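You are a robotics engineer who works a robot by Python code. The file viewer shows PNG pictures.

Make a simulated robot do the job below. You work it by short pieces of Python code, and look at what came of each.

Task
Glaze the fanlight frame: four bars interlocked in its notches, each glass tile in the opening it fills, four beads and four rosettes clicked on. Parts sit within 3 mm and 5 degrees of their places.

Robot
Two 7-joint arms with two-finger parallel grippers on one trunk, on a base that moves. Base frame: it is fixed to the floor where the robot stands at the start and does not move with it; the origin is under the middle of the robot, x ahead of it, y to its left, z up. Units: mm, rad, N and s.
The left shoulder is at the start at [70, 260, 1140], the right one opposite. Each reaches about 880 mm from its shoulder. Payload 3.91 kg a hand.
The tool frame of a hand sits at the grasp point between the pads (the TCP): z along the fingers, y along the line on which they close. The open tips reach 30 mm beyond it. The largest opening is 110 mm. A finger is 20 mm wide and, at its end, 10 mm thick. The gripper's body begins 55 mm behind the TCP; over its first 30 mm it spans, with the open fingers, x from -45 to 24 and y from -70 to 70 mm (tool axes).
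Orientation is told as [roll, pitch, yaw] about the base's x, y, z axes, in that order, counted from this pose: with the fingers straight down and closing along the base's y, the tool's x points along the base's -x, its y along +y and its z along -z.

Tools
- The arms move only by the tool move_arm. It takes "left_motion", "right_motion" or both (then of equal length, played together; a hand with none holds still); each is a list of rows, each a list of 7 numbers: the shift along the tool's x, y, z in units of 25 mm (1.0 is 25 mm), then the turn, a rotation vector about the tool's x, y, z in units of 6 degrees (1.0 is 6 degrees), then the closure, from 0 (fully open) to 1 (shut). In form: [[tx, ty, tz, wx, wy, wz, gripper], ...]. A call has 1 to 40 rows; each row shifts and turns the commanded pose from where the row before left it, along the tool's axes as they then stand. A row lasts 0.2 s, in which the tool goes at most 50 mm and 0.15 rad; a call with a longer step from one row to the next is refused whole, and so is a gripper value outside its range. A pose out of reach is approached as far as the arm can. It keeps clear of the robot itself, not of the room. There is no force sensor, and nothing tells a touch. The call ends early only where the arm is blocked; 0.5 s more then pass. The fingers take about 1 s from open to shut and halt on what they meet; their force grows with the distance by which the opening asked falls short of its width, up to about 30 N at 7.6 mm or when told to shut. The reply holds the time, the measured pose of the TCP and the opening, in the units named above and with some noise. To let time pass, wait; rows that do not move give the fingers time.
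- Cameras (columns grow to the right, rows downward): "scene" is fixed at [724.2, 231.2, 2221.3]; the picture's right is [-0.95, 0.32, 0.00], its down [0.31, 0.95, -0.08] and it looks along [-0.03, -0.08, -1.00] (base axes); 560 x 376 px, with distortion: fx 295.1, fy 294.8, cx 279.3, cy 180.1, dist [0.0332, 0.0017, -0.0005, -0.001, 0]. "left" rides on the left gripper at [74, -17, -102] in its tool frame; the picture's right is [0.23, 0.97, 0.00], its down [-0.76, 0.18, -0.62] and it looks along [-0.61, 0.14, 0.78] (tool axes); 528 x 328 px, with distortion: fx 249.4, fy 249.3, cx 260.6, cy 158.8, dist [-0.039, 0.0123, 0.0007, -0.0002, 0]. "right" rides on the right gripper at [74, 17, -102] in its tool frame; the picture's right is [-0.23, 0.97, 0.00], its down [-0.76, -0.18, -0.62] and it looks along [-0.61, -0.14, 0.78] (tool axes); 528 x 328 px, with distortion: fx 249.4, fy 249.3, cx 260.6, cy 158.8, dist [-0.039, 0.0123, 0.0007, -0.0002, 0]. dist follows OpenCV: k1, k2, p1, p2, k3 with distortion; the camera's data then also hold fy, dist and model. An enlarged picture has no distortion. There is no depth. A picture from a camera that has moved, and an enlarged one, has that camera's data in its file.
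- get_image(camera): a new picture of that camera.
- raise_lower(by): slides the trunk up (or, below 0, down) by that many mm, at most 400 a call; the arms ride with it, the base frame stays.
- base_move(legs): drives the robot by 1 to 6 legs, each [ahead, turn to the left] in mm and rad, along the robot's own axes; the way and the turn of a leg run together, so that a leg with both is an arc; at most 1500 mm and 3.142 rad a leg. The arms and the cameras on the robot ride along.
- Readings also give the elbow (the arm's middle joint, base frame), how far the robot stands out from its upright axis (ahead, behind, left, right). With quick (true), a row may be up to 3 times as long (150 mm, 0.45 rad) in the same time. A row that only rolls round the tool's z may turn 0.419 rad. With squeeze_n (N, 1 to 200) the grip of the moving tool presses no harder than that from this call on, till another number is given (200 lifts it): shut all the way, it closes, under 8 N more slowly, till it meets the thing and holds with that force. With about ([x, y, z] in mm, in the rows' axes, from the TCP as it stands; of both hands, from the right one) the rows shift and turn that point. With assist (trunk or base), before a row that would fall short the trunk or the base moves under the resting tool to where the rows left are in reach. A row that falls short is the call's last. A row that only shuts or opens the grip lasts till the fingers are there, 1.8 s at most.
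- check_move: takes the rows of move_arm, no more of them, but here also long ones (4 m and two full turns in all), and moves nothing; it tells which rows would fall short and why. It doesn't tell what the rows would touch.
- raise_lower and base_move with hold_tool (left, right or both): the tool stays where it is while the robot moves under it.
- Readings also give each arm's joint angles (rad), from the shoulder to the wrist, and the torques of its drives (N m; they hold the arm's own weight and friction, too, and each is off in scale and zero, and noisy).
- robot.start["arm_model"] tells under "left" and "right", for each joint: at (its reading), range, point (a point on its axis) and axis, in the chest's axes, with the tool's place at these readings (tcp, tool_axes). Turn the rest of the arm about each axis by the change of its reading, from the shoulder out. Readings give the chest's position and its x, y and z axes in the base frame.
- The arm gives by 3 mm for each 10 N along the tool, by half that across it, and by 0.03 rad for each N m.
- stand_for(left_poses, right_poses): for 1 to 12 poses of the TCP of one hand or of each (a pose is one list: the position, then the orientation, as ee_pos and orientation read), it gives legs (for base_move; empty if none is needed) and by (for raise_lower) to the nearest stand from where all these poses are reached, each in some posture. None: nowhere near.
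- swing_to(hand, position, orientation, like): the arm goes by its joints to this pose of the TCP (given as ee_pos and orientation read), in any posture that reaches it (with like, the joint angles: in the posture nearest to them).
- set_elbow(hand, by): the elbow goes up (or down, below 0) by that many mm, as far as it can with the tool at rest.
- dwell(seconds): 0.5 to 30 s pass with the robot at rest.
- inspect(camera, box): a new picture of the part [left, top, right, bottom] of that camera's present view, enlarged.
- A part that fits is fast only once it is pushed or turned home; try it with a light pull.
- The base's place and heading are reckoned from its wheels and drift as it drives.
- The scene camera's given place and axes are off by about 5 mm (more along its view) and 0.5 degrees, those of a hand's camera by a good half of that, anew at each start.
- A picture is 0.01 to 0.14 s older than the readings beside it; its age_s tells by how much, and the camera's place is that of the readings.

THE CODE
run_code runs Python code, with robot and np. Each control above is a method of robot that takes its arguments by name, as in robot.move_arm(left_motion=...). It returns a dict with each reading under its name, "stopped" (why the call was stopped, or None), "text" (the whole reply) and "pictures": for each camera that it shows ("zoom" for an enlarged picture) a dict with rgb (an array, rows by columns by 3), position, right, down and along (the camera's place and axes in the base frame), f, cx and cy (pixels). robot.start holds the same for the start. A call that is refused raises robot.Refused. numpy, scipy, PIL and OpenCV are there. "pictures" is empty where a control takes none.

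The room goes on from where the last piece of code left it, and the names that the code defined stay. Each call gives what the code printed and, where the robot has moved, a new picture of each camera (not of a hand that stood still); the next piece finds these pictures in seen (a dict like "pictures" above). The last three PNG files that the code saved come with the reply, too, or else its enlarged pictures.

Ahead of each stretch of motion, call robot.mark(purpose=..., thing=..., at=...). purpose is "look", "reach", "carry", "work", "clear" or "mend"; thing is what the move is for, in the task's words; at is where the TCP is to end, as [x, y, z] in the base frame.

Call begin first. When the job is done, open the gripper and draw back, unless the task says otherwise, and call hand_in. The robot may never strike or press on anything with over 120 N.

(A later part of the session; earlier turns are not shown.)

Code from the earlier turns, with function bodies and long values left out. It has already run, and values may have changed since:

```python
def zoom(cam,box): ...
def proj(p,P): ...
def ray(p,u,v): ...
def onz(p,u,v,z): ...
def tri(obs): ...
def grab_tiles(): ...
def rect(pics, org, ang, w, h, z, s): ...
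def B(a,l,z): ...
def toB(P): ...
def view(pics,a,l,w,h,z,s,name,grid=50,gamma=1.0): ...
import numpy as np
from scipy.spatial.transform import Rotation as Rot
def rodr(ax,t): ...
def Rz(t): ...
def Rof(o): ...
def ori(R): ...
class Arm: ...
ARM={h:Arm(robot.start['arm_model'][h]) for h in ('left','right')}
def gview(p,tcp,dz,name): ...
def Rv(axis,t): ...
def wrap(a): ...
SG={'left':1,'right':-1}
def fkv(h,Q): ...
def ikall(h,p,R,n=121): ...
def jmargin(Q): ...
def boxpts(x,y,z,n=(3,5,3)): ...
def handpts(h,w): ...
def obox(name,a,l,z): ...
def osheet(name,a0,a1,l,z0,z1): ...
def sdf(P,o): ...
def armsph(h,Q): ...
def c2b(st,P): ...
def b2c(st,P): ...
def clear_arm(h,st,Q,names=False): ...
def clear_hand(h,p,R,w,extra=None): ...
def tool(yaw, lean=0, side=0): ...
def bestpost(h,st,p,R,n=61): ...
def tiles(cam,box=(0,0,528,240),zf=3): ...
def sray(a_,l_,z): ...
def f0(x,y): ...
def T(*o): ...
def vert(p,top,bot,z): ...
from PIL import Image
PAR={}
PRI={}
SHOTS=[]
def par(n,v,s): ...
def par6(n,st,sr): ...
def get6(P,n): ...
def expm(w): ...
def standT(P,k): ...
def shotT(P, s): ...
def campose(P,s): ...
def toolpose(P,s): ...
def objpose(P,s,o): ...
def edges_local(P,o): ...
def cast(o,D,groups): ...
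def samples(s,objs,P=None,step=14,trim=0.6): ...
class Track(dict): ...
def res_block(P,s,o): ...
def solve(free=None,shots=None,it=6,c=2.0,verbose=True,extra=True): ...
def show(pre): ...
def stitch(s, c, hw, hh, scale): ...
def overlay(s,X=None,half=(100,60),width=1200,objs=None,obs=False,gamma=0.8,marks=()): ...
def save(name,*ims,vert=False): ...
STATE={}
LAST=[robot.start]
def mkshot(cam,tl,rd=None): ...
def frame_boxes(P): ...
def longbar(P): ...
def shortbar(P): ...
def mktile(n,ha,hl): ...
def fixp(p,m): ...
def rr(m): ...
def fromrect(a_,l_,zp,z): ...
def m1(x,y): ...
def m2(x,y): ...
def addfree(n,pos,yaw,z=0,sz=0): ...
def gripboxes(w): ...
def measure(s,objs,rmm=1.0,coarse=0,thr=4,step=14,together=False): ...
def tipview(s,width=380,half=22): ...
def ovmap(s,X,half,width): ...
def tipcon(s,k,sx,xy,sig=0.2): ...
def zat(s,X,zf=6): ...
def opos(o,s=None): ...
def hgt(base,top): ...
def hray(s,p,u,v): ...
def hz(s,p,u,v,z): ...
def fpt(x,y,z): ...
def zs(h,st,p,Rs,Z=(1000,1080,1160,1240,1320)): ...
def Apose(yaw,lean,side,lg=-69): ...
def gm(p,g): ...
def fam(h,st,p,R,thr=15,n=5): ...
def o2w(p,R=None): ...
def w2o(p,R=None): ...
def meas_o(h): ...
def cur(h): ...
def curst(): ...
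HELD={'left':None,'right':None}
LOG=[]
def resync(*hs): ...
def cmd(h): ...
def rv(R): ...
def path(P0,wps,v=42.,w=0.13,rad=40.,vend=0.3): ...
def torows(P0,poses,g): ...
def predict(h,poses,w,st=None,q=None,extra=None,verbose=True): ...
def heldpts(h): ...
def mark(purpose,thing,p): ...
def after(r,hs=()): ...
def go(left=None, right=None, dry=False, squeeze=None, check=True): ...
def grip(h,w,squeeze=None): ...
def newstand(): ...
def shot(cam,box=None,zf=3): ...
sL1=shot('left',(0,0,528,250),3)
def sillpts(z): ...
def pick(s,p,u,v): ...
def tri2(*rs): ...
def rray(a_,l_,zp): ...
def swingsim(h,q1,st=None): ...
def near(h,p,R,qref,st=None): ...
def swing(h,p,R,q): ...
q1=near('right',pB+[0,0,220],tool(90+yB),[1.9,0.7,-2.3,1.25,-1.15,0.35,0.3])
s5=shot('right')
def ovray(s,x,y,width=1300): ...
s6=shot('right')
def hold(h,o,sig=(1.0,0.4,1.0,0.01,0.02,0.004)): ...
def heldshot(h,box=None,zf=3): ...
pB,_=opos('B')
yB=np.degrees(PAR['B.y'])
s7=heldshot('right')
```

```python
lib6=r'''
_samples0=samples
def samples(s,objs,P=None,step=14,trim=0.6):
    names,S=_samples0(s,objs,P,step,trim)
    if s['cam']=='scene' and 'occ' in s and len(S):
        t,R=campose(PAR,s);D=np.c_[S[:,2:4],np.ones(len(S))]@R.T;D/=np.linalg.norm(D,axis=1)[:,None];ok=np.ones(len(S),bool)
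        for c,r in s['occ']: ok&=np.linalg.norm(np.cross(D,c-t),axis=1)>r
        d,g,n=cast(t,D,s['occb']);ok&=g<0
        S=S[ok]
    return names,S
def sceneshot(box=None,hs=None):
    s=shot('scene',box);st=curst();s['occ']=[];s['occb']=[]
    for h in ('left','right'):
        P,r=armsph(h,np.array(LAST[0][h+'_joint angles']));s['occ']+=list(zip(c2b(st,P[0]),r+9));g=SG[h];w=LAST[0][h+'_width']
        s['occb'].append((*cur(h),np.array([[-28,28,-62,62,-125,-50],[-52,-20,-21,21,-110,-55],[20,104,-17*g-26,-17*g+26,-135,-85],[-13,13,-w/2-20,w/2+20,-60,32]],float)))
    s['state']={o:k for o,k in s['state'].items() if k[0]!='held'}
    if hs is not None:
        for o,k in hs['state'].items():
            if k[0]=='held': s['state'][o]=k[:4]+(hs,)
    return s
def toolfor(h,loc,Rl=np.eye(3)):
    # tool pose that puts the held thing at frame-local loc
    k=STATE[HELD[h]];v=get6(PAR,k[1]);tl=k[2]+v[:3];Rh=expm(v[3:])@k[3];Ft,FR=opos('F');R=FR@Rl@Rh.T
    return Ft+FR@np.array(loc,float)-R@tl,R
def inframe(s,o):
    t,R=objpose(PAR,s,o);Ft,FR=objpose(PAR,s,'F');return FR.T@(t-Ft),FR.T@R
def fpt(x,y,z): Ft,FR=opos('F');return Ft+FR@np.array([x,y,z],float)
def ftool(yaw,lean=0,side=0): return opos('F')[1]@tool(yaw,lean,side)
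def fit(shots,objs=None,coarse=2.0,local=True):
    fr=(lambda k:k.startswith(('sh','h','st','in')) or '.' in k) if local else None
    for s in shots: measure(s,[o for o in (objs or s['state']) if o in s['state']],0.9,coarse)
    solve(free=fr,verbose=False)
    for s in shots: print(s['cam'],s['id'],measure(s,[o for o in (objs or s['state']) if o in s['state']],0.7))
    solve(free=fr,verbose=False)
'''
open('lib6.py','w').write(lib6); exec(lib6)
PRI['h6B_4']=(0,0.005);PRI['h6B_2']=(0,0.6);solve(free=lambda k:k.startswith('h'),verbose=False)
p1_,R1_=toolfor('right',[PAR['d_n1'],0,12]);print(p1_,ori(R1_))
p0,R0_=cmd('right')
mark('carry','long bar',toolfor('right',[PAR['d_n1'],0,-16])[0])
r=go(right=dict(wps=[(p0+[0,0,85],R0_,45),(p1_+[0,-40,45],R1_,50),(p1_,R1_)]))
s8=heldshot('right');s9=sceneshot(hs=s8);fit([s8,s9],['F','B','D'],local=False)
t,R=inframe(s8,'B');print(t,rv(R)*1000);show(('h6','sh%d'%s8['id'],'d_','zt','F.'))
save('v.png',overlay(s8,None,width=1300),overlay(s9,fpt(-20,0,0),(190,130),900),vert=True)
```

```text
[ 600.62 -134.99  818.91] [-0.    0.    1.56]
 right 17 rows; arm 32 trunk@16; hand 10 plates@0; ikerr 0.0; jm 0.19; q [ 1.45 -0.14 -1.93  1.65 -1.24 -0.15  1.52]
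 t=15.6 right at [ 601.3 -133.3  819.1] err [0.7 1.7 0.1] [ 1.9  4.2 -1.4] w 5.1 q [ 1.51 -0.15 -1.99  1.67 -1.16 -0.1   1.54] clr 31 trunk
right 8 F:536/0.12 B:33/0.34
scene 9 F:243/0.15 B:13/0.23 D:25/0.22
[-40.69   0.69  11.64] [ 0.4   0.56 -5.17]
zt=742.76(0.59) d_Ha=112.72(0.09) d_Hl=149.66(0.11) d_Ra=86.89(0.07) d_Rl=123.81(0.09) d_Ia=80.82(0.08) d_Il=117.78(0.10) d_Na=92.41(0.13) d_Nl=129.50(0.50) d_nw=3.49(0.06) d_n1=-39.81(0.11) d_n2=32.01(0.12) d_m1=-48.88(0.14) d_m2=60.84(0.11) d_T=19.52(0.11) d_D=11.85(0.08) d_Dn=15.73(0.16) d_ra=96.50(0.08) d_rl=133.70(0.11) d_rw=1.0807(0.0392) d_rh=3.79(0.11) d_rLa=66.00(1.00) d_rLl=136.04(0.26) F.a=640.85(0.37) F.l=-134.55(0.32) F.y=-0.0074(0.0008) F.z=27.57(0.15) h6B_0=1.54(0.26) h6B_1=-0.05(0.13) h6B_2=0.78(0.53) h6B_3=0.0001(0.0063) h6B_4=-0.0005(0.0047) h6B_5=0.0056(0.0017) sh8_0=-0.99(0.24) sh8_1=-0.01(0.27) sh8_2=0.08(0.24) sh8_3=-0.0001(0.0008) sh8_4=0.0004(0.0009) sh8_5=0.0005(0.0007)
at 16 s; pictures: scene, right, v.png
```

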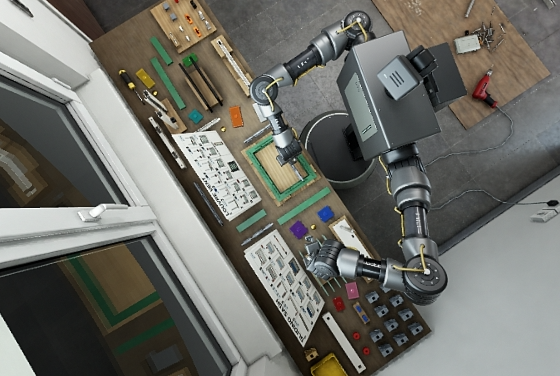

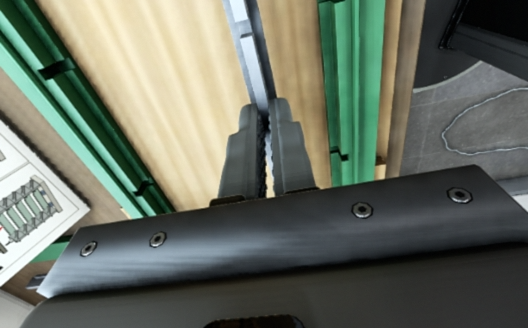

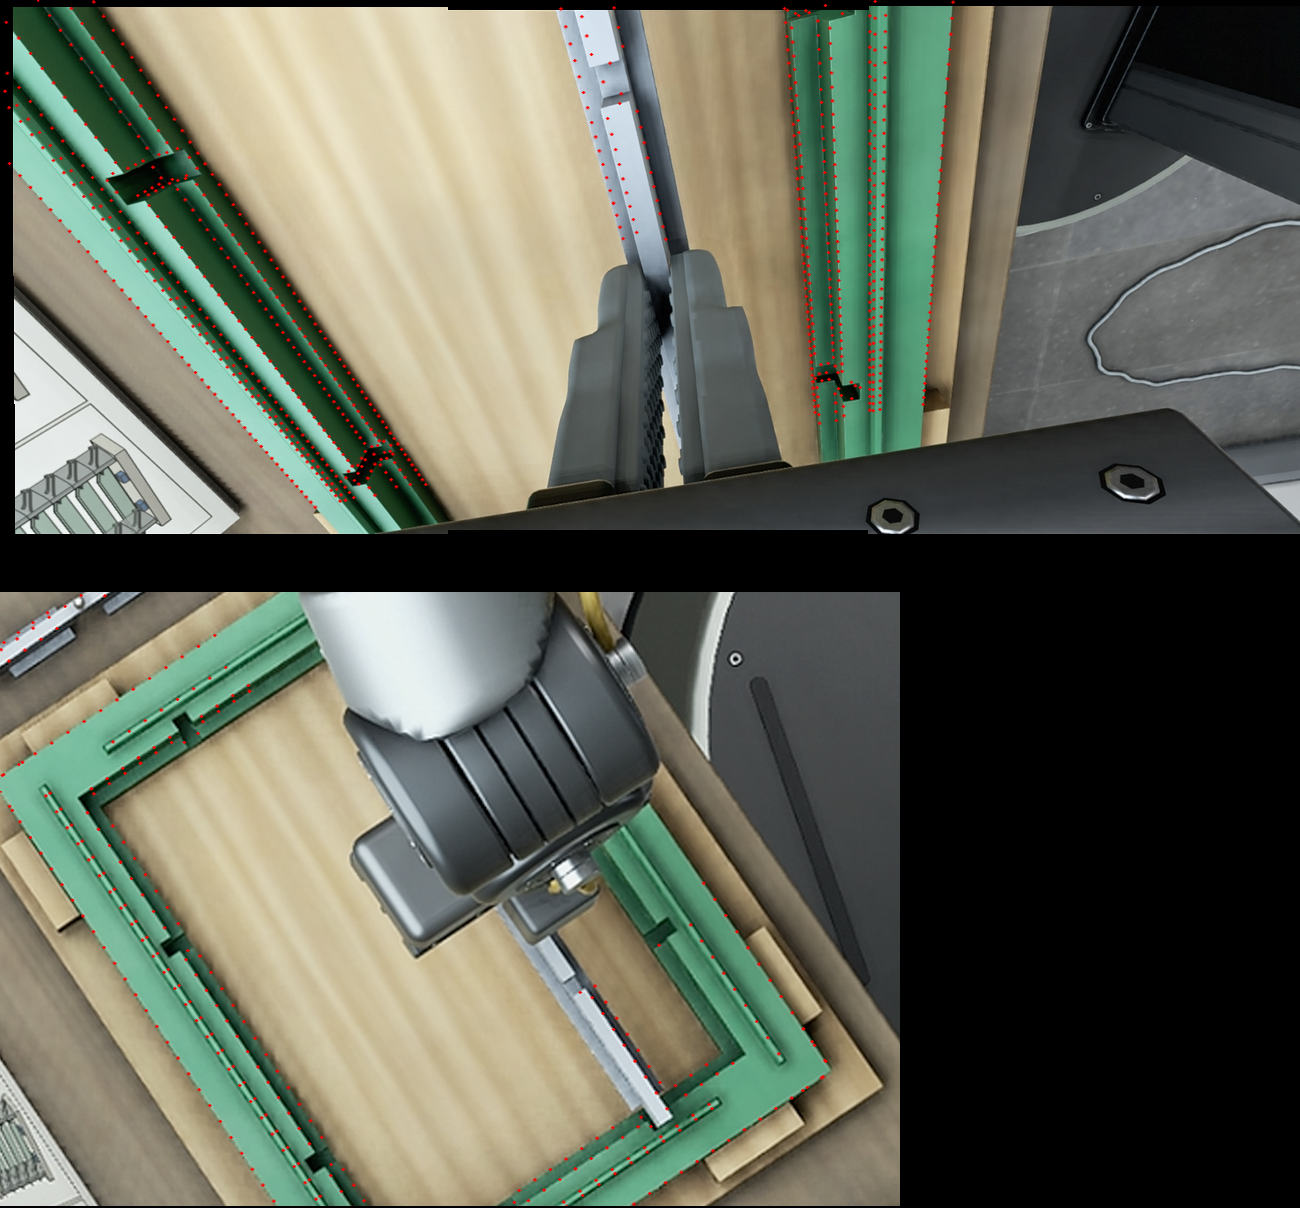

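```python
print(r['pictures'].keys())
p=robot.get_image(camera='left')['pictures']['left']; q=sL1['tiles'][0]
np.set_printoptions(precision=4,suppress=True,linewidth=170)
print(p['position'],q['position'],p['along'],q['along'],p['right'],q['right'])
print(r['left_ee_pos'],sL1['rd']['left_ee_pos'])
for s in SHOTS:
    if s['cam']!='scene': print(s['id'],s['cam'],s['tR'].T@(s['t']-s['tp']),rv(s['tR'].T@s['R']),get6(PAR,'sh%d_'%s['id']))
np.set_printoptions(precision=2,suppress=True,linewidth=170)
```

```text
dict_keys([])
[ 589.4  430.2 1202. ] [ 586.1  429.4 1201.6] [ 0.6078  0.1417 -0.7813] [ 0.6082  0.1424 -0.7808] [-0.2281  0.9737 -0.0008] [-0.229   0.9734 -0.0007]
[661.3, 446.0, 1099.1] [660.1, 446.3, 1099.6]
1 right [  73.282    18.0733 -102.1   ] [-0.477  -0.6029  1.7237] [ 0.1492  0.4298 -0.0233 -0.0004  0.0003  0.0001]
2 left [  73.4989  -16.0988 -101.1897] [-0.565  -0.4493  1.2873] [-0.0931 -0.0781  0.0416 -0.0005  0.0004  0.0015]
3 right [  73.1655   17.3464 -101.7   ] [-0.4775 -0.6054  1.7226] [ 0.4459  0.1513  0.2182  0.0005 -0.0016 -0.0014]
4 left [  73.9148  -16.7239 -102.0907] [-0.5671 -0.4516  1.2861] [ 0.1955  0.1045  0.0847 -0.0001 -0.0006 -0.0004]
5 right [  72.2954   18.7237 -102.3744] [-0.48   -0.6043  1.7234] [ 0.2858 -0.2474 -0.3269 -0.0008  0.     -0.0002]
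6 right [  74.3671   18.5684 -102.533 ] [-0.4801 -0.6058  1.7233] [ 0.0615 -0.0006 -0.0426 -0.     -0.      0.0003]
7 right [  72.7712   17.5558 -101.0372] [-0.4796 -0.6045  1.7218] [ 0. -0.  0.  0.  0.  0.]
8 right [  72.2831   16.6961 -101.739 ] [-0.4782 -0.604   1.7226] [-0.9891 -0.0072  0.0794 -0.0001  0.0004  0.0005]
at 16 s; pictures: none, as the robot has not moved
```

```python
MOUNT={h:(np.array([73.6,-17.1*SG[h],-101.8]),Rot.from_matrix([s['tR'].T@s['R'] for s in SHOTS if s['cam']==h]).mean().as_matrix()) for h in ('left','right')}
def fuse(s):
    if s['cam']=='scene' or s.get('fused'): return s
    mt,mR=MOUNT[s['cam']];R2=s['R']@mR.T;R=s['tR']@expm(0.5*rv(s['tR'].T@R2));p=0.5*(s['tp']+s['t']-R@mt)
    s.update(tp=p,tR=R,t=p+R@mt,R=R@mR,fused=True)
    for i in range(6): PRI['sh%d_%d'%(s['id'],i)]=(0.,0.45 if i<3 else 0.0008)
    return s
_mk=mkshot
def mkshot(cam,tl,rd=None): return fuse(_mk(cam,tl,rd))
for s in SHOTS: fuse(s)
for k,v in dict(d_Ha=113,d_Hl=150,d_Ra=87,d_Rl=124,d_Ia=81,d_Il=118,d_T=20,d_D=12,d_Dn=16,b_bw=3,b_fw=8,e_w=16).items(): par(k,v,0.15)
par('d_rw',1.2,0.3)
solve(verbose=False); fit([s7,s8,s9],['F','B','D'],local=False,coarse=1.5)
t,R=inframe(s8,'B');print(t,rv(R)*1000);show(('h6','sh%d'%s8['id'],'d_','zt','F.','right','g_','b_'))
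zat(s9,fpt(-40,125,10))
save('v.png',overlay(s8,objpose(PAR,s8,'B')[0]+[0,-40,16],(28,28),600),overlay(s9,fpt(-40,120,10),(28,28),600))
```

```text
right 7 B:43/0.04
right 8 F:591/0.07 B:44/0.04
scene 9 F:241/0.12 B:12/0.10 D:24/0.21
[-40.15  -0.02  11.74] [ 0.77  0.78 -1.31]
right_0=-3.67(0.14) right_1=1.79(0.27) right_2=1.77(0.49) right_3=-0.0045(0.0007) right_4=0.0011(0.0007) right_5=0.0002(0.0007) zt=741.81(0.61) d_Ha=112.8993(0.0632) d_Hl=149.8808(0.0766) d_Ra=87.0507(0.0548) d_Rl=124.0031(0.0652) d_Ia=81.0111(0.0564) d_Il=117.9838(0.0722) d_Na=92.51(0.11) d_Nl=129.50(0.50) d_nw=3.54(0.03) d_n1=-39.82(0.11) d_n2=32.10(0.12) d_m1=-48.95(0.11) d_m2=60.95(0.10) d_T=19.7325(0.0885) d_D=11.9692(0.0654) d_Dn=15.8905(0.1012) d_ra=96.71(0.06) d_rl=133.90(0.10) d_rw=0.98(0.04) d_rh=3.99(0.11) d_rLa=66.00(1.00) d_rLl=136.42(0.26) b_bw=2.9462(0.0254) b_bh=15.55(0.15) b_fw=7.9569(0.0423) b_fh=3.39(0.17) b_f0=0.0000(0.4466) b_LL=128.96(0.22) b_LS=91.86(0.18) b_FL=117.15(0.77) b_FS=80.07(0.36) b_bn=3.53(0.06) b_bd=8.53(0.53) b_fg=8.55(0.41) b_pr=2.40(0.00) b_ph=7.00(0.00) F.a=641.50(0.40) F.l=-134.41(0.36) F.y=-0.0075(0.0008) F.z=27.71(0.14) g_o=1.18(0.15) g_x=9.72(0.08) g_z=29.52(0.37) h6B_0=2.49(0.25) h6B_1=0.60(0.13) h6B_2=1.01(0.52) h6B_3=-0.0012(0.0055) h6B_4=-0.0011(0.0046) h6B_5=0.0017(0.0015) sh8_0=-0.46(0.28) sh8_1=0.05(0.31) sh8_2=-0.38(0.27) sh8_3=-0.0003(0.0007) sh8_4=-0.0000(0.0007) sh8_5=0.0007(0.0006)
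at 16 s; pictures: v.png
```

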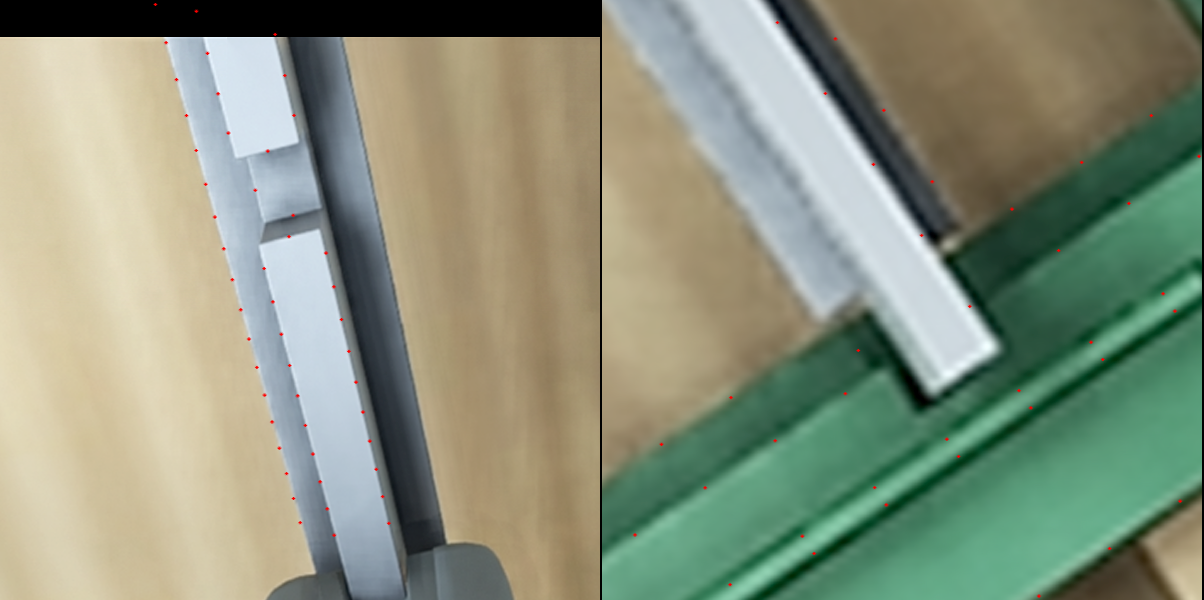

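```python
src=open('lib3.py').read()
i=src.index('def samples(');j=src.index('def measure(')
fn=src[i:j].replace('def samples(','def _samples0(').replace("ok&=vis&real&(g0==g2)&(n0==n2)&(g1==g3)&(n1==n3)&","oo=S[:,0];ok&=vis&real&(((g0==g2)&(n0==n2))|((g0!=oo)&(g2!=oo)))&(((g1==g3)&(n1==n3))|((g1!=oo)&(g3!=oo)))&")
exec(fn); open('lib7.py','w').write(fn)
def corr(h,s,pose):
    # command that brings the tool (seen in shot s) to pose, keeping the present tracking error
    tp,tR=toolpose(PAR,s);pc,Rc=cmd(h);return pose[0]+(pc-tp),pose[1]@tR.T@Rc
def report(s,o,loc,Rl=np.eye(3)):
    t,R=inframe(s,o);print(o,'off',np.round(t-np.array(loc),2),'rot mrad',np.round(rv(R@Rl.T)*1000,1))
fit([s9],['F','B','D'],coarse=0);locB=np.array([PAR['d_n1'],0,0]);report(s8,'B',locB)
r=go(right=dict(wps=[corr('right',s8,toolfor('right',locB+[0,0,2.2]))],v=8))
s10=heldshot('right');s11=sceneshot(hs=s10);fit([s10,s11],['F','B'],coarse=1.5);report(s10,'B',locB)
save('v.png',overlay(s11,fpt(-40,120,10),(28,28),500),overlay(s10,None,width=1000))
```

```text
scene 9 F:241/0.12 B:13/0.10 D:24/0.21
B off [-0.32  0.02 11.65] rot mrad [ 1.2  0.4 -1.3]
 right 3 rows; arm 30 trunk@2; hand 195 LV@2; ikerr 0.0; jm 0.25; q [ 1.49 -0.16 -2.01  1.65 -1.16 -0.11  1.53]
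 t=16.5 right at [ 601.  -134.8  810.3] err [-0.2  0.5  0.7] [-0.9 -4.3 -1.7] w 5.1 q [ 1.49 -0.15 -2.01  1.65 -1.16 -0.12  1.53] clr 30 trunk
right 10 F:558/0.12 B:44/0.03
scene 11 F:241/0.13 B:13/0.19
B off [-0.12 -1.23  2.94] rot mrad [-2.1 -6.3  0.1]
at 17 s; pictures: scene, right, v.png
```

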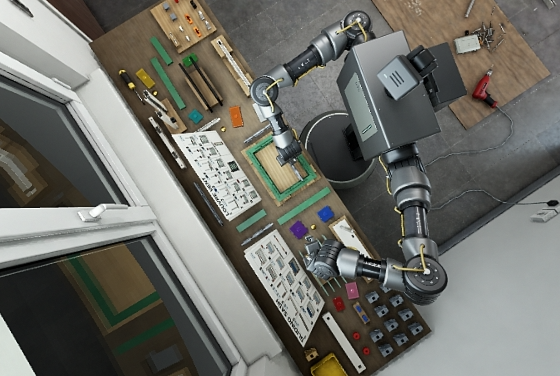

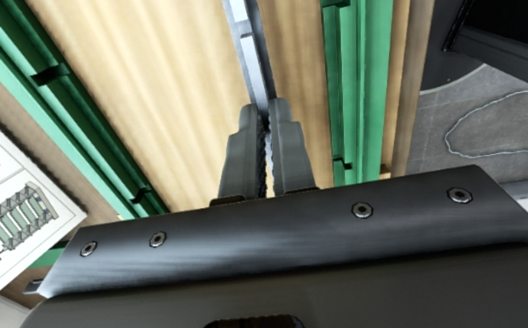

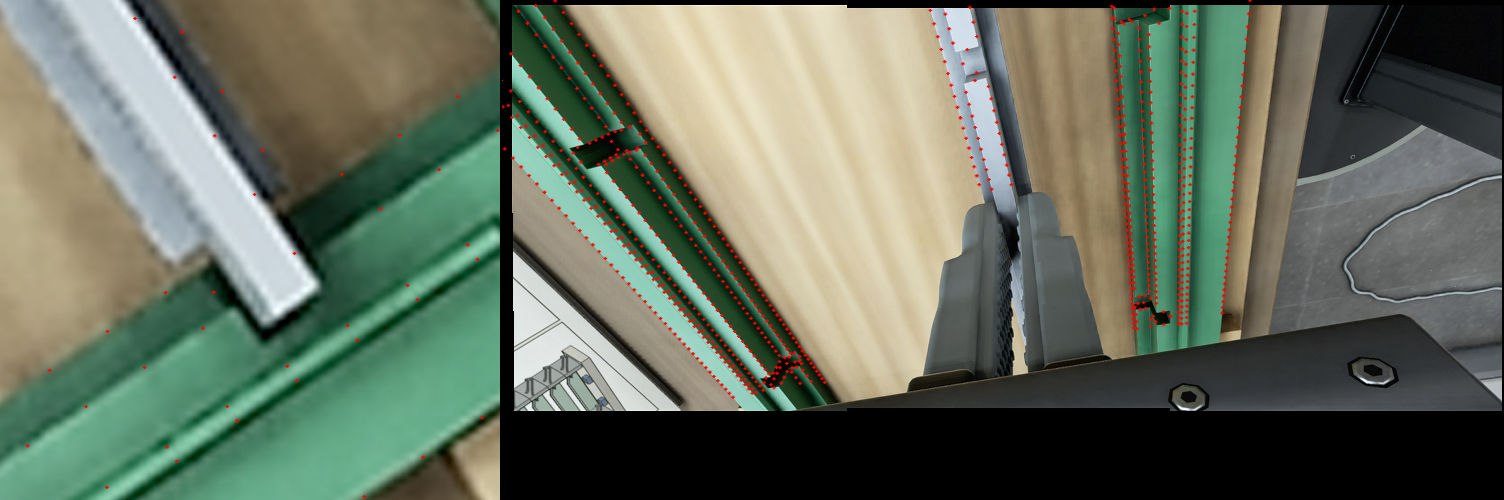

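```python
def nudge(h,s,o,loc,Rl=np.eye(3),rot=(0,0,1)):
    # command that moves held o (as seen in s) to loc; only the chosen rotation parts are corrected
    t,R=objpose(PAR,s,o);Ft,FR=opos('F');w=FR@(rv(Rl@(FR.T@R).T)*np.array(rot));Q=expm(w);pc,Rc=cmd(h)
    return Ft+FR@np.array(loc,float)+Q@(pc-t),Q@Rc
mark('work','long bar',toolfor('right',locB+[0,0,-16])[0])
r=go(right=dict(wps=[nudge('right',s10,'B',locB+[0,0,1.5])+(0.5,),nudge('right',s10,'B',locB+[0,0,-4])],v=3))
s12=heldshot('right');s13=sceneshot(hs=s12);fit([s12,s13],['F','B'],coarse=2.5);report(s12,'B',locB);print(r['right_joint torques'])
save('v.png',overlay(s13,fpt(-40,120,10),(28,28),500),overlay(s12,None,width=1000))
```

```text
right 5 rows; arm 29 trunk@4; hand 191 LV@4; ikerr 0.0; jm 0.24; q [ 1.48 -0.16 -2.02  1.63 -1.15 -0.12  1.52]
 t=17.8 right at [ 601.6 -133.3  803.5] err [0.1 0.7 0.8] [-6.9 -1.3 -1.6] w 5.1 q [ 1.48 -0.16 -2.02  1.63 -1.16 -0.12  1.52] clr 29 trunk
right 12 F:551/0.10 B:44/0.07
scene 13 F:238/0.14 B:14/0.28
B off [ 0.18 -0.87 -4.09] rot mrad [-10.7  -6.1  -0.2]
[20.08, -0.8, 6.63, 0.86, 0.28, -0.26, -0.11]
at 18 s; pictures: scene, right, v.png
```

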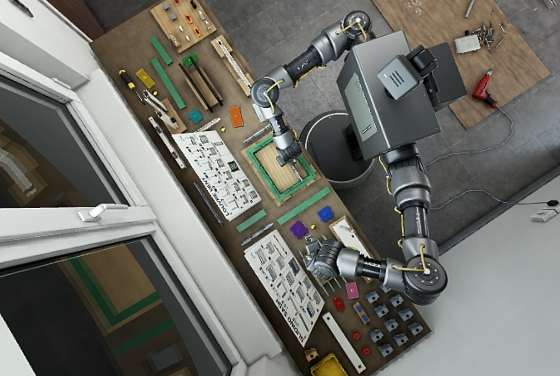

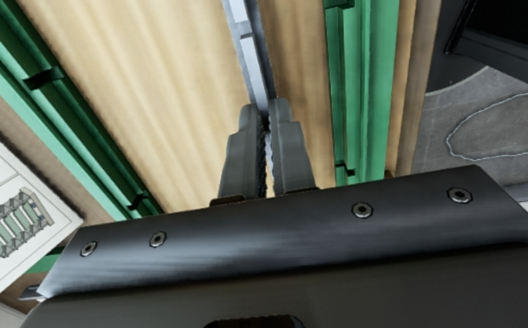

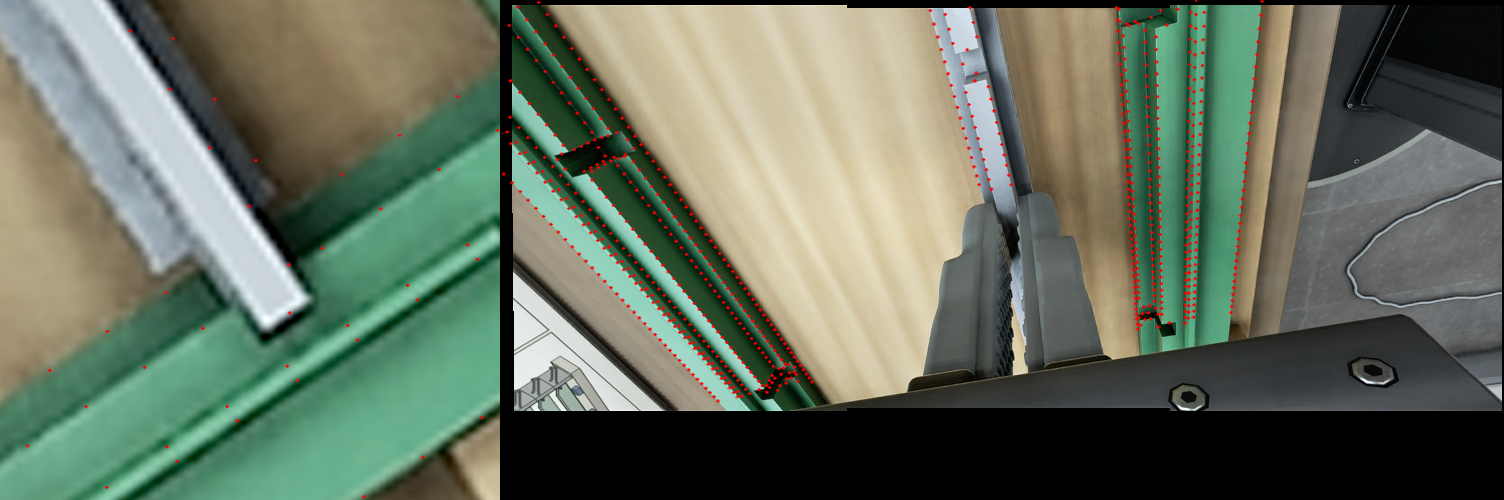

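```python
r=go(right=dict(wps=[nudge('right',s12,'B',locB+[0,-0.3,-17])],v=6))
s14=heldshot('right');s15=sceneshot(hs=s14);fit([s14,s15],['F','B'],coarse=2.5);report(s14,'B',locB);print(r['right_joint torques'])
save('v.png',overlay(s15,fpt(-40,120,0),(28,28),500),overlay(s14,None,width=1000))
```

```text
right 5 rows; arm 28 trunk@4; hand 185 LV@4; ikerr 0.0; jm 0.24; q [ 1.45 -0.17 -2.03  1.61 -1.13 -0.14  1.5 ]
 t=19.0 right at [ 601.8 -133.4  799.2] err [0.6 0.  9.6] [-4.  -7.3 -1.8] w 5.4 q [ 1.47 -0.16 -2.02  1.62 -1.15 -0.13  1.52] clr 28 trunk
right 14 F:513/0.12 B:43/0.36
scene 15 F:241/0.14 B:14/0.24
B off [-0.06 -0.72 -8.09] rot mrad [ -5.2 -10.   -0.6]
[12.09, -3.54, 3.42, 1.12, 1.69, 0.04, -0.17]
at 19 s; pictures: scene, right, v.png
```

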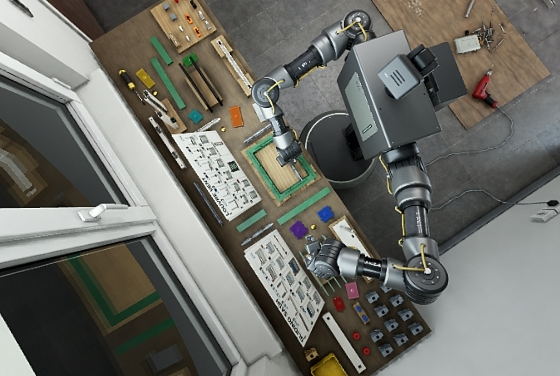

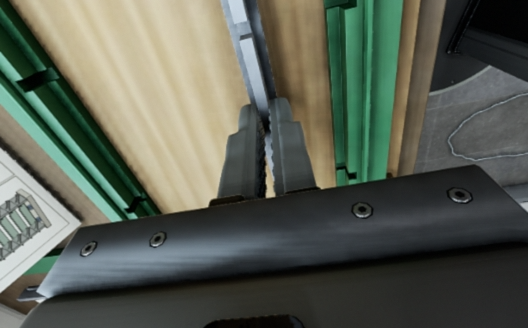

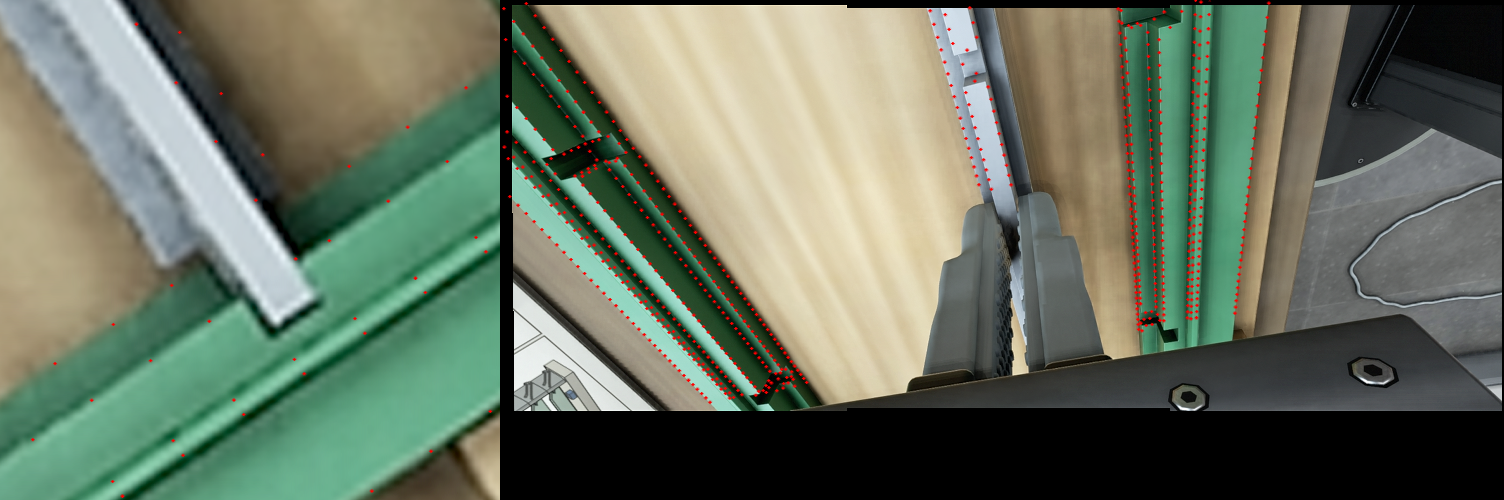

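```python
def wrench(h,r1,r0):
    q=np.array(r1[h+'_joint angles']);p,R,P,J=ARM[h].jac(q);J=J.copy();J[:3]*=0.3
    d=np.array(r1[h+'_joint torques'])-np.array(r0[h+'_joint torques']);W=np.array([1,1,1,1,3,3,6.]);F=np.linalg.lstsq((J*W).T,-d*W,rcond=None)[0];Q=Rz(curst()[2]);return np.round(Q@F[:3],1),np.round(Q@F[3:],2)
print(wrench('right',r,s10['rd']),wrench('right',s12['rd'],s10['rd']))
def rehold(s_list,o,sig=(1.5,0.3,2.0,0.03,0.03,0.004)):
    k=STATE[o];v=get6(PAR,k[1]);n='h%d%s%d_'%(len(LOG),o,len(PAR))
    for i in range(6): par(n+str(i),0,sig[i])
    new=('held',n,k[2]+v[:3],expm(v[3:])@k[3],None);STATE[o]=new
    for s in s_list: s['state'][o]=new[:4]+(s['state'][o][4],)
    return n
n=rehold([s14,s15],'B');fit([s14,s15],['F','B'],coarse=1);show(n);report(s14,'B',locB)
zat(s15,fpt(-40,120,0));zat(s14,fpt(-40,-48,0));zat(s14,fpt(-85,-48,0))
save('v.png',overlay(s15,fpt(-40,120,0),(22,22),500,objs=[]),overlay(s14,fpt(-40,-40,0),(28,28),500),overlay(s14,fpt(-88,-46,-6),(18,18),500))
```

```text
(array([ 0.2, -6.6, 22.9]), array([ 0.34,  0.03, -0.04])) (array([0.1, 0.9, 1.2]), array([-0.32,  0.2 ,  0.02]))
right 14 F:533/0.10 B:44/0.02
scene 15 F:242/0.14 B:14/0.09
h10B231_0=0.62(0.28) h10B231_1=0.00(0.14) h10B231_2=-0.75(0.82) h10B231_3=-0.0027(0.0073) h10B231_4=0.0411(0.0107) h10B231_5=-0.0020(0.0018)
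B off [-0.11 -0.78 -7.53] rot mrad [-47.7  -8.4   1.4]
at 19 s; pictures: v.png
```

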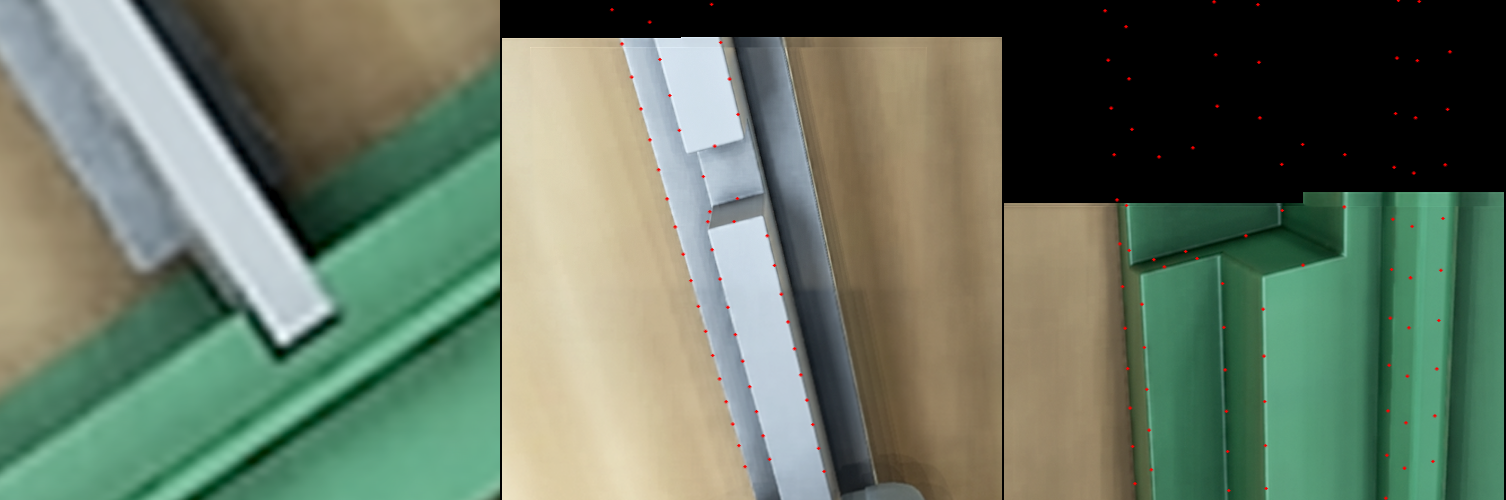

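```python
pc,Rc=cmd('right')
mark('mend','long bar',pc)
r=go(right=dict(wps=[(pc+[0,0.8,8],Rc,1),(pc+[0,2.4,8],Rc,1),(pc+[0,2.2,5],Rc)],v=2.5))
print(wrench('right',r,s10['rd']))
s16=heldshot('right');s17=sceneshot(hs=s16);n=rehold([s16,s17],'B');fit([s16,s17],['F','B'],coarse=2);show(n);report(s16,'B',locB)
save('v.png',overlay(s17,fpt(-40,120,0),(22,22),500,objs=[]),overlay(s16,fpt(-40,-40,0),(28,28),500))
```

```text
right 7 rows; arm 27 trunk@6; hand 185 LV@0; ikerr 0.0; jm 0.23; q [ 1.46 -0.17 -2.02  1.6  -1.14 -0.13  1.5 ]
 t=20.8 right at [ 601.  -132.9  794.6] err [-0.2 -1.7  0.1] [ 7.1 -4.4 -1.8] w 5.3 q [ 1.46 -0.16 -2.02  1.62 -1.14 -0.14  1.51] clr 29 trunk
(array([ 0.2, -6.8,  2.8]), array([ 1.51, -0.23,  0.02]))
right 16 F:513/0.11 B:44/0.02
scene 17 F:241/0.25 B:14/0.03
h11B243_0=-0.16(0.27) h11B243_1=-0.01(0.14) h11B243_2=0.35(0.79) h11B243_3=0.0037(0.0072) h11B243_4=-0.0161(0.0108) h11B243_5=0.0006(0.0018)
B off [ -0.43   0.33 -12.26] rot mrad [-21.1  -9.5   0.1]
at 21 s; pictures: scene, right, v.png
```

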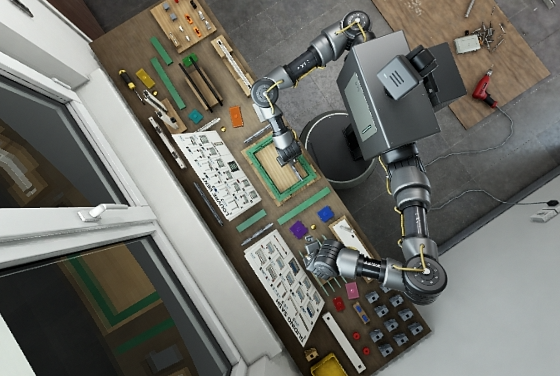

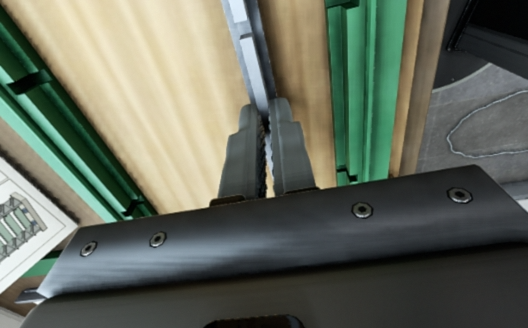

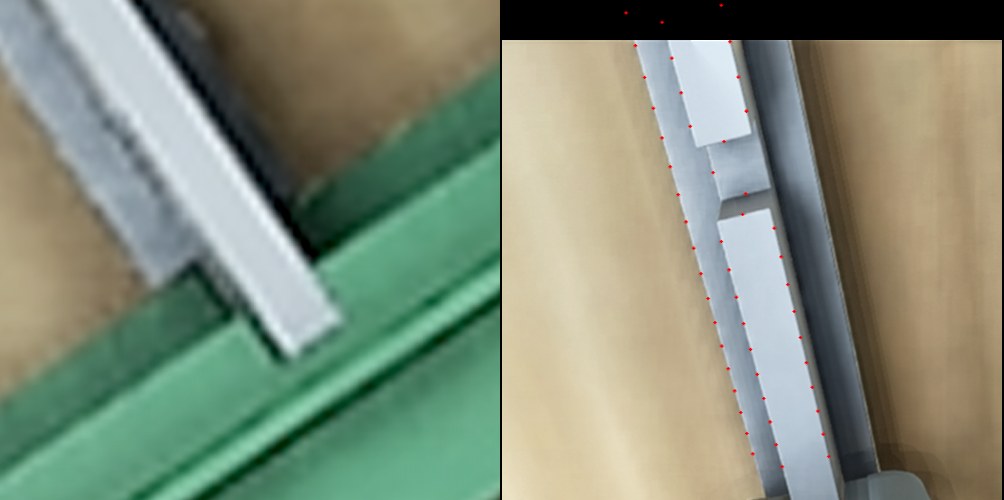

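```python
pc,Rc=cmd('right')
mark('work','long bar',pc+[0,-1.5,-6])
r=go(right=dict(wps=[(pc+[0,-1.5,-6],Rc)],v=3))
print(wrench('right',r,s10['rd']))
def refree(o,sig=0.6,sy=0.003):
    k=STATE[o][1];n='%s%d.'%(o,len(PAR))
    par(n+'a',PAR[k+'a'],sig);par(n+'l',PAR[k+'l'],sig);par(n+'y',PAR[k+'y'],sy);par(n+'z',PAR[k+'z'],0.02);STATE[o]=('free',n);return n
nF=refree('F')
s18=heldshot('right');s19=sceneshot(hs=s18);n=rehold([s18,s19],'B');fit([s18,s19],['F','B'],coarse=2);show((n,'F'));report(s18,'B',locB)
```

```text
right 5 rows; arm 28 trunk@0; hand 184 LV@4; ikerr 0.0; jm 0.23; q [ 1.45 -0.17 -2.03  1.6  -1.14 -0.14  1.5 ]
 t=21.8 right at [ 601.8 -132.8  790.3] err [ 0.6 -0.2  1.8] [ 7.1 -4.4  0.2] w 5.3 q [ 1.45 -0.16 -2.03  1.61 -1.14 -0.14  1.5 ] clr 29 trunk
(array([ 0.7, -4.4,  3. ]), array([ 1.07,  0.19, -0.03]))
right 18 F:494/0.11 B:43/0.03
scene 19 F:245/0.12 B:14/0.05
F.a=641.50(0.03) F.l=-134.36(0.03) F.y=-0.0076(0.0002) F.z=27.70(0.09) F249.a=641.47(0.08) F249.l=-134.07(0.07) F249.y=-0.0074(0.0006) F249.z=27.6982(0.0200) h12B259_0=-0.14(0.30) h12B259_1=0.04(0.15) h12B259_2=-0.17(0.82) h12B259_3=-0.0006(0.0074) h12B259_4=-0.0226(0.0120) h12B259_5=0.0004(0.0018)
B off [ -0.28   0.54 -15.83] rot mrad [ 1.9 -7.6  1.1]
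at 22 s; pictures: scene, right, 301_zoom.png, 302_zoom.png, 303_zoom.png
```

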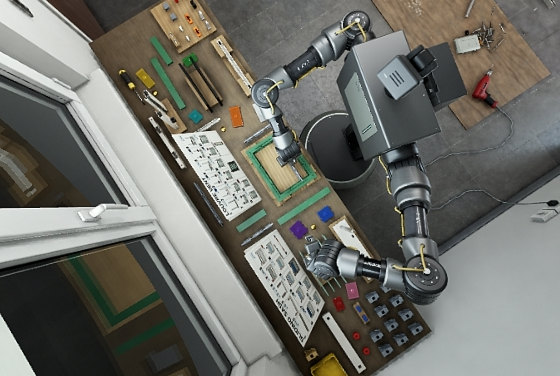

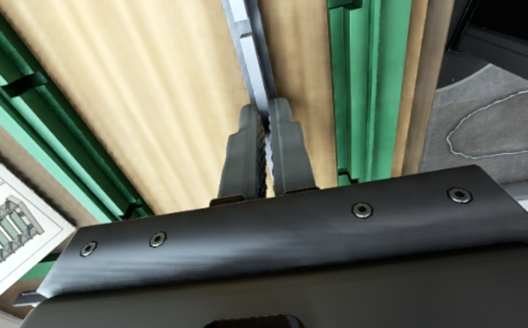

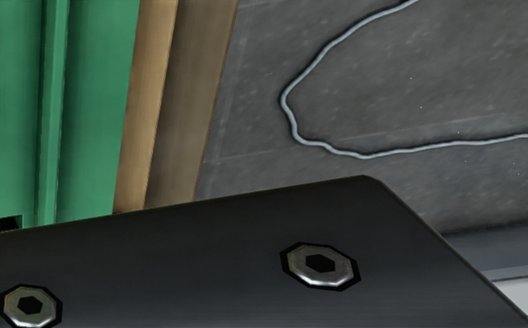

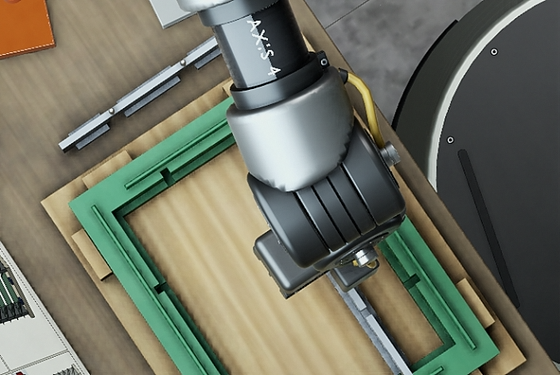

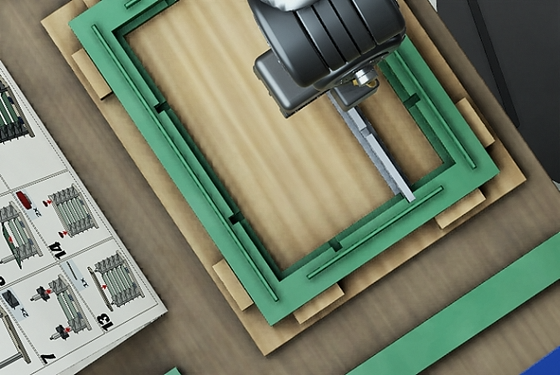

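```python
def quiet(): Image.fromarray(np.zeros((2,2,3),np.uint8)).save('_.png')
pc,Rc=cmd('right');z0=cur('right')[0][2]
r=go(right=dict(wps=[(pc+[0,-0.5,-5],Rc)],v=4));print(wrench('right',r,s10['rd']))
r=go(right=dict(wps=[(pc+[0,-0.5,5.5],Rc)],v=5));print(wrench('right',r,s10['rd']),cur('right')[0][2]-z0)
s20=heldshot('right');fit([s20],['F','B'],coarse=3);report(s20,'B',locB);quiet()
```

```text
right 3 rows; arm 27 trunk@2; hand 182 LV@2; ikerr 0.0; jm 0.24; q [ 1.44 -0.17 -2.04  1.59 -1.13 -0.14  1.49]
 t=22.5 right at [ 601.6 -132.8  790.2] err [0.5 0.3 6.7] [ 5.1 -5.4  0.2] w 5.3 q [ 1.45 -0.16 -2.03  1.61 -1.14 -0.14  1.5 ] clr 29 trunk
(array([-0.6, -4.8, 16.5]), array([ 1.38, -0.13, -0.04]))
 right 5 rows; arm 28 trunk@0; hand 183 LV@0; ikerr 0.1; jm 0.24; q [ 1.46 -0.16 -2.02  1.61 -1.15 -0.13  1.5 ]
 t=23.8 right at [ 600.3 -132.3  793.9] err [-0.8  0.8 -0.1] [-0.9 -4.3 -3.8] w 5.3 q [ 1.46 -0.16 -2.02  1.62 -1.15 -0.14  1.51] clr 28 trunk
(array([ 2.4, -2.2, -2.7]), array([ 0.71,  0.14, -0.01])) 3.5998534320183353
right 20 F:483/0.12 B:43/0.02
B off [ -0.42  -0.31 -12.47] rot mrad [-1.5 -6.9 -1. ]
at 24 s; pictures: scene, right
```

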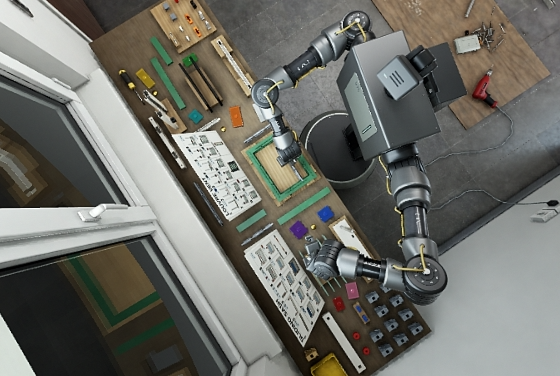

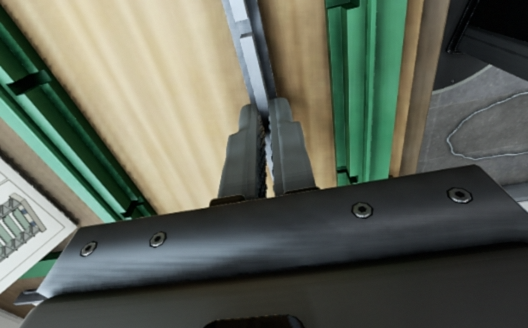

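```python
pc,Rc=cmd('right')
r=go(right=dict(wps=[(pc+[0.5,0,-5.5],Rc)],v=4))
def placed(o,loc,Rl=np.eye(3),sig=(0.4,0.4,0.5,0.004,0.004,0.003)):
    n='in%s%d_'%(o,len(PAR))
    for i in range(6): par(n+str(i),0,sig[i])
    STATE[o]=('in',n,np.array(loc,float),Rl)
    for h in HELD:
        if HELD[h]==o: HELD[h]=None
pc,Rc=cmd('right');wait=np.array([650,-350,860.])
mark('clear','long bar',wait)
r=grip('right',22); placed('B',locB+[0,0,-16])
r=go(right=dict(wps=[(pc+[0,0,55],Rc,35),(wait,ftool(90))]))
s21=shot('right');s22=sceneshot();fit([s21,s22],['F','B','D'],coarse=2,local=False);report(s21,'B',locB);show(('F','zt','d_N','b_L'))
save('v.png',overlay(s22,fpt(-20,0,0),(190,130),800),overlay(s21,fpt(-20,-125,0),(90,60),800))
st=curst()
pA,RA=opos('A');print(pA,st)
def Apose(lean,side,yg=104,h=10.5):
    R=RA@tool(-90,lean,-side); tip=pA+RA@[0,yg,h]; return tip-R[:,2]*30,R
for le,si in ((20,10),(22,15),(25,10),(25,15),(28,10),(28,15),(25,20),(30,5),(33,5)):
    p,R=Apose(le,si); o=[]
    for z in (1020,1060,1100,1140):
        s_,q=bestpost('left',st[:3]+[z],p,R); o.append((int(s_),clear_arm('left',st[:3]+[z],q,True)[1][0],round(q[3],2)) if q is not None else None)
    print(le,si,clear_hand('left',p,R,24),o)
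```

```text
right 4 rows; arm 28 trunk@3; hand 184 LV@3; ikerr 0.0; jm 0.24; q [ 1.45 -0.16 -2.03  1.6  -1.14 -0.14  1.49]
 t=24.8 right at [ 602.8 -132.8  790.9] err [1.2 0.3 2.4] [ 4.1 -3.4 -0.8] w 5.3 q [ 1.45 -0.16 -2.02  1.61 -1.14 -0.14  1.5 ] clr 28 trunk
 t=25.4 right at [ 601.6 -132.5  789.4] err [0.  0.6 0.9] [ 2.1 -3.4 -0.8] w 22.0 q [ 1.45 -0.16 -2.03  1.61 -1.14 -0.15  1.5 ] clr 28 trunk
 right 9 rows; arm 30 trunk@0; hand 144 plates@8; ikerr 0.0; jm 0.25; q [ 1.64  0.34 -2.04  1.73 -1.12  0.    1.1 ]
 t=27.6 right at [ 652.1 -351.2  861.3] err [ 2.1 -1.2  1.3] [ 4.9 -0.1  1.3] w 22.0 q [ 1.65  0.34 -2.04  1.72 -1.12  0.01  1.1 ] clr 97 trunk
right 21 F:116/0.15 D:150/0.08
scene 22 F:303/0.14 B:47/0.07 D:42/0.13
B off [  0.13   0.19 -16.03] rot mrad [-0.1  0.3 -0. ]
zt=741.62(0.54) d_Na=92.51(0.07) d_Nl=129.50(0.50) b_LL=128.94(0.17) b_LS=91.76(0.13) F.a=641.62(0.33) F.l=-134.58(0.30) F.y=-0.0078(0.0007) F.z=27.83(0.12) F249.a=641.44(0.33) F249.l=-134.20(0.31) F249.y=-0.0080(0.0008) F249.z=27.7087(0.0199)
[1048.41 -174.15  741.62] [np.float64(205.11363717587366), np.float64(-56.81463254872244), np.float64(-0.27643786456406566), np.float64(1215.386807850128)]
20 10 (np.float64(31.0), 'LVb') [None, None, None, None]
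22 15 (np.float64(27.1), 'LVb') [(4, 'LV', np.float64(0.55)), (4, 'LV', np.float64(0.45)), (4, 'LV', np.float64(0.38)), None]
25 10 (np.float64(29.2), 'LVb') [(5, 'sill', np.float64(0.21)), None, None, None]
25 15 (np.float64(26.1), 'LVb') [(15, 'LV', np.float64(0.58)), (15, 'LV', np.float64(0.5)), (13, 'LV', np.float64(0.41)), None]
28 10 (np.float64(28.0), 'LVb') [(6, 'sill', np.float64(0.33)), None, None, None]
28 15 (np.float64(25.0), 'LVb') [(20, 'LV', np.float64(0.66)), (21, 'SS', np.float64(0.58)), (21, 'LV', np.float64(0.44)), None]
25 20 (np.float64(23.0), 'LVb') [(13, 'LV', np.float64(0.58)), (13, 'LV', np.float64(0.51)), (12, 'LV', np.float64(0.47)), (10, 'LV', np.float64(0.32))]
30 5 (np.float64(28.3), 'wall') [None, None, None, None]
33 5 (np.float64(28.3), 'wall') [None, None, None, None]
at 28 s; pictures: scene, right, v.png
```

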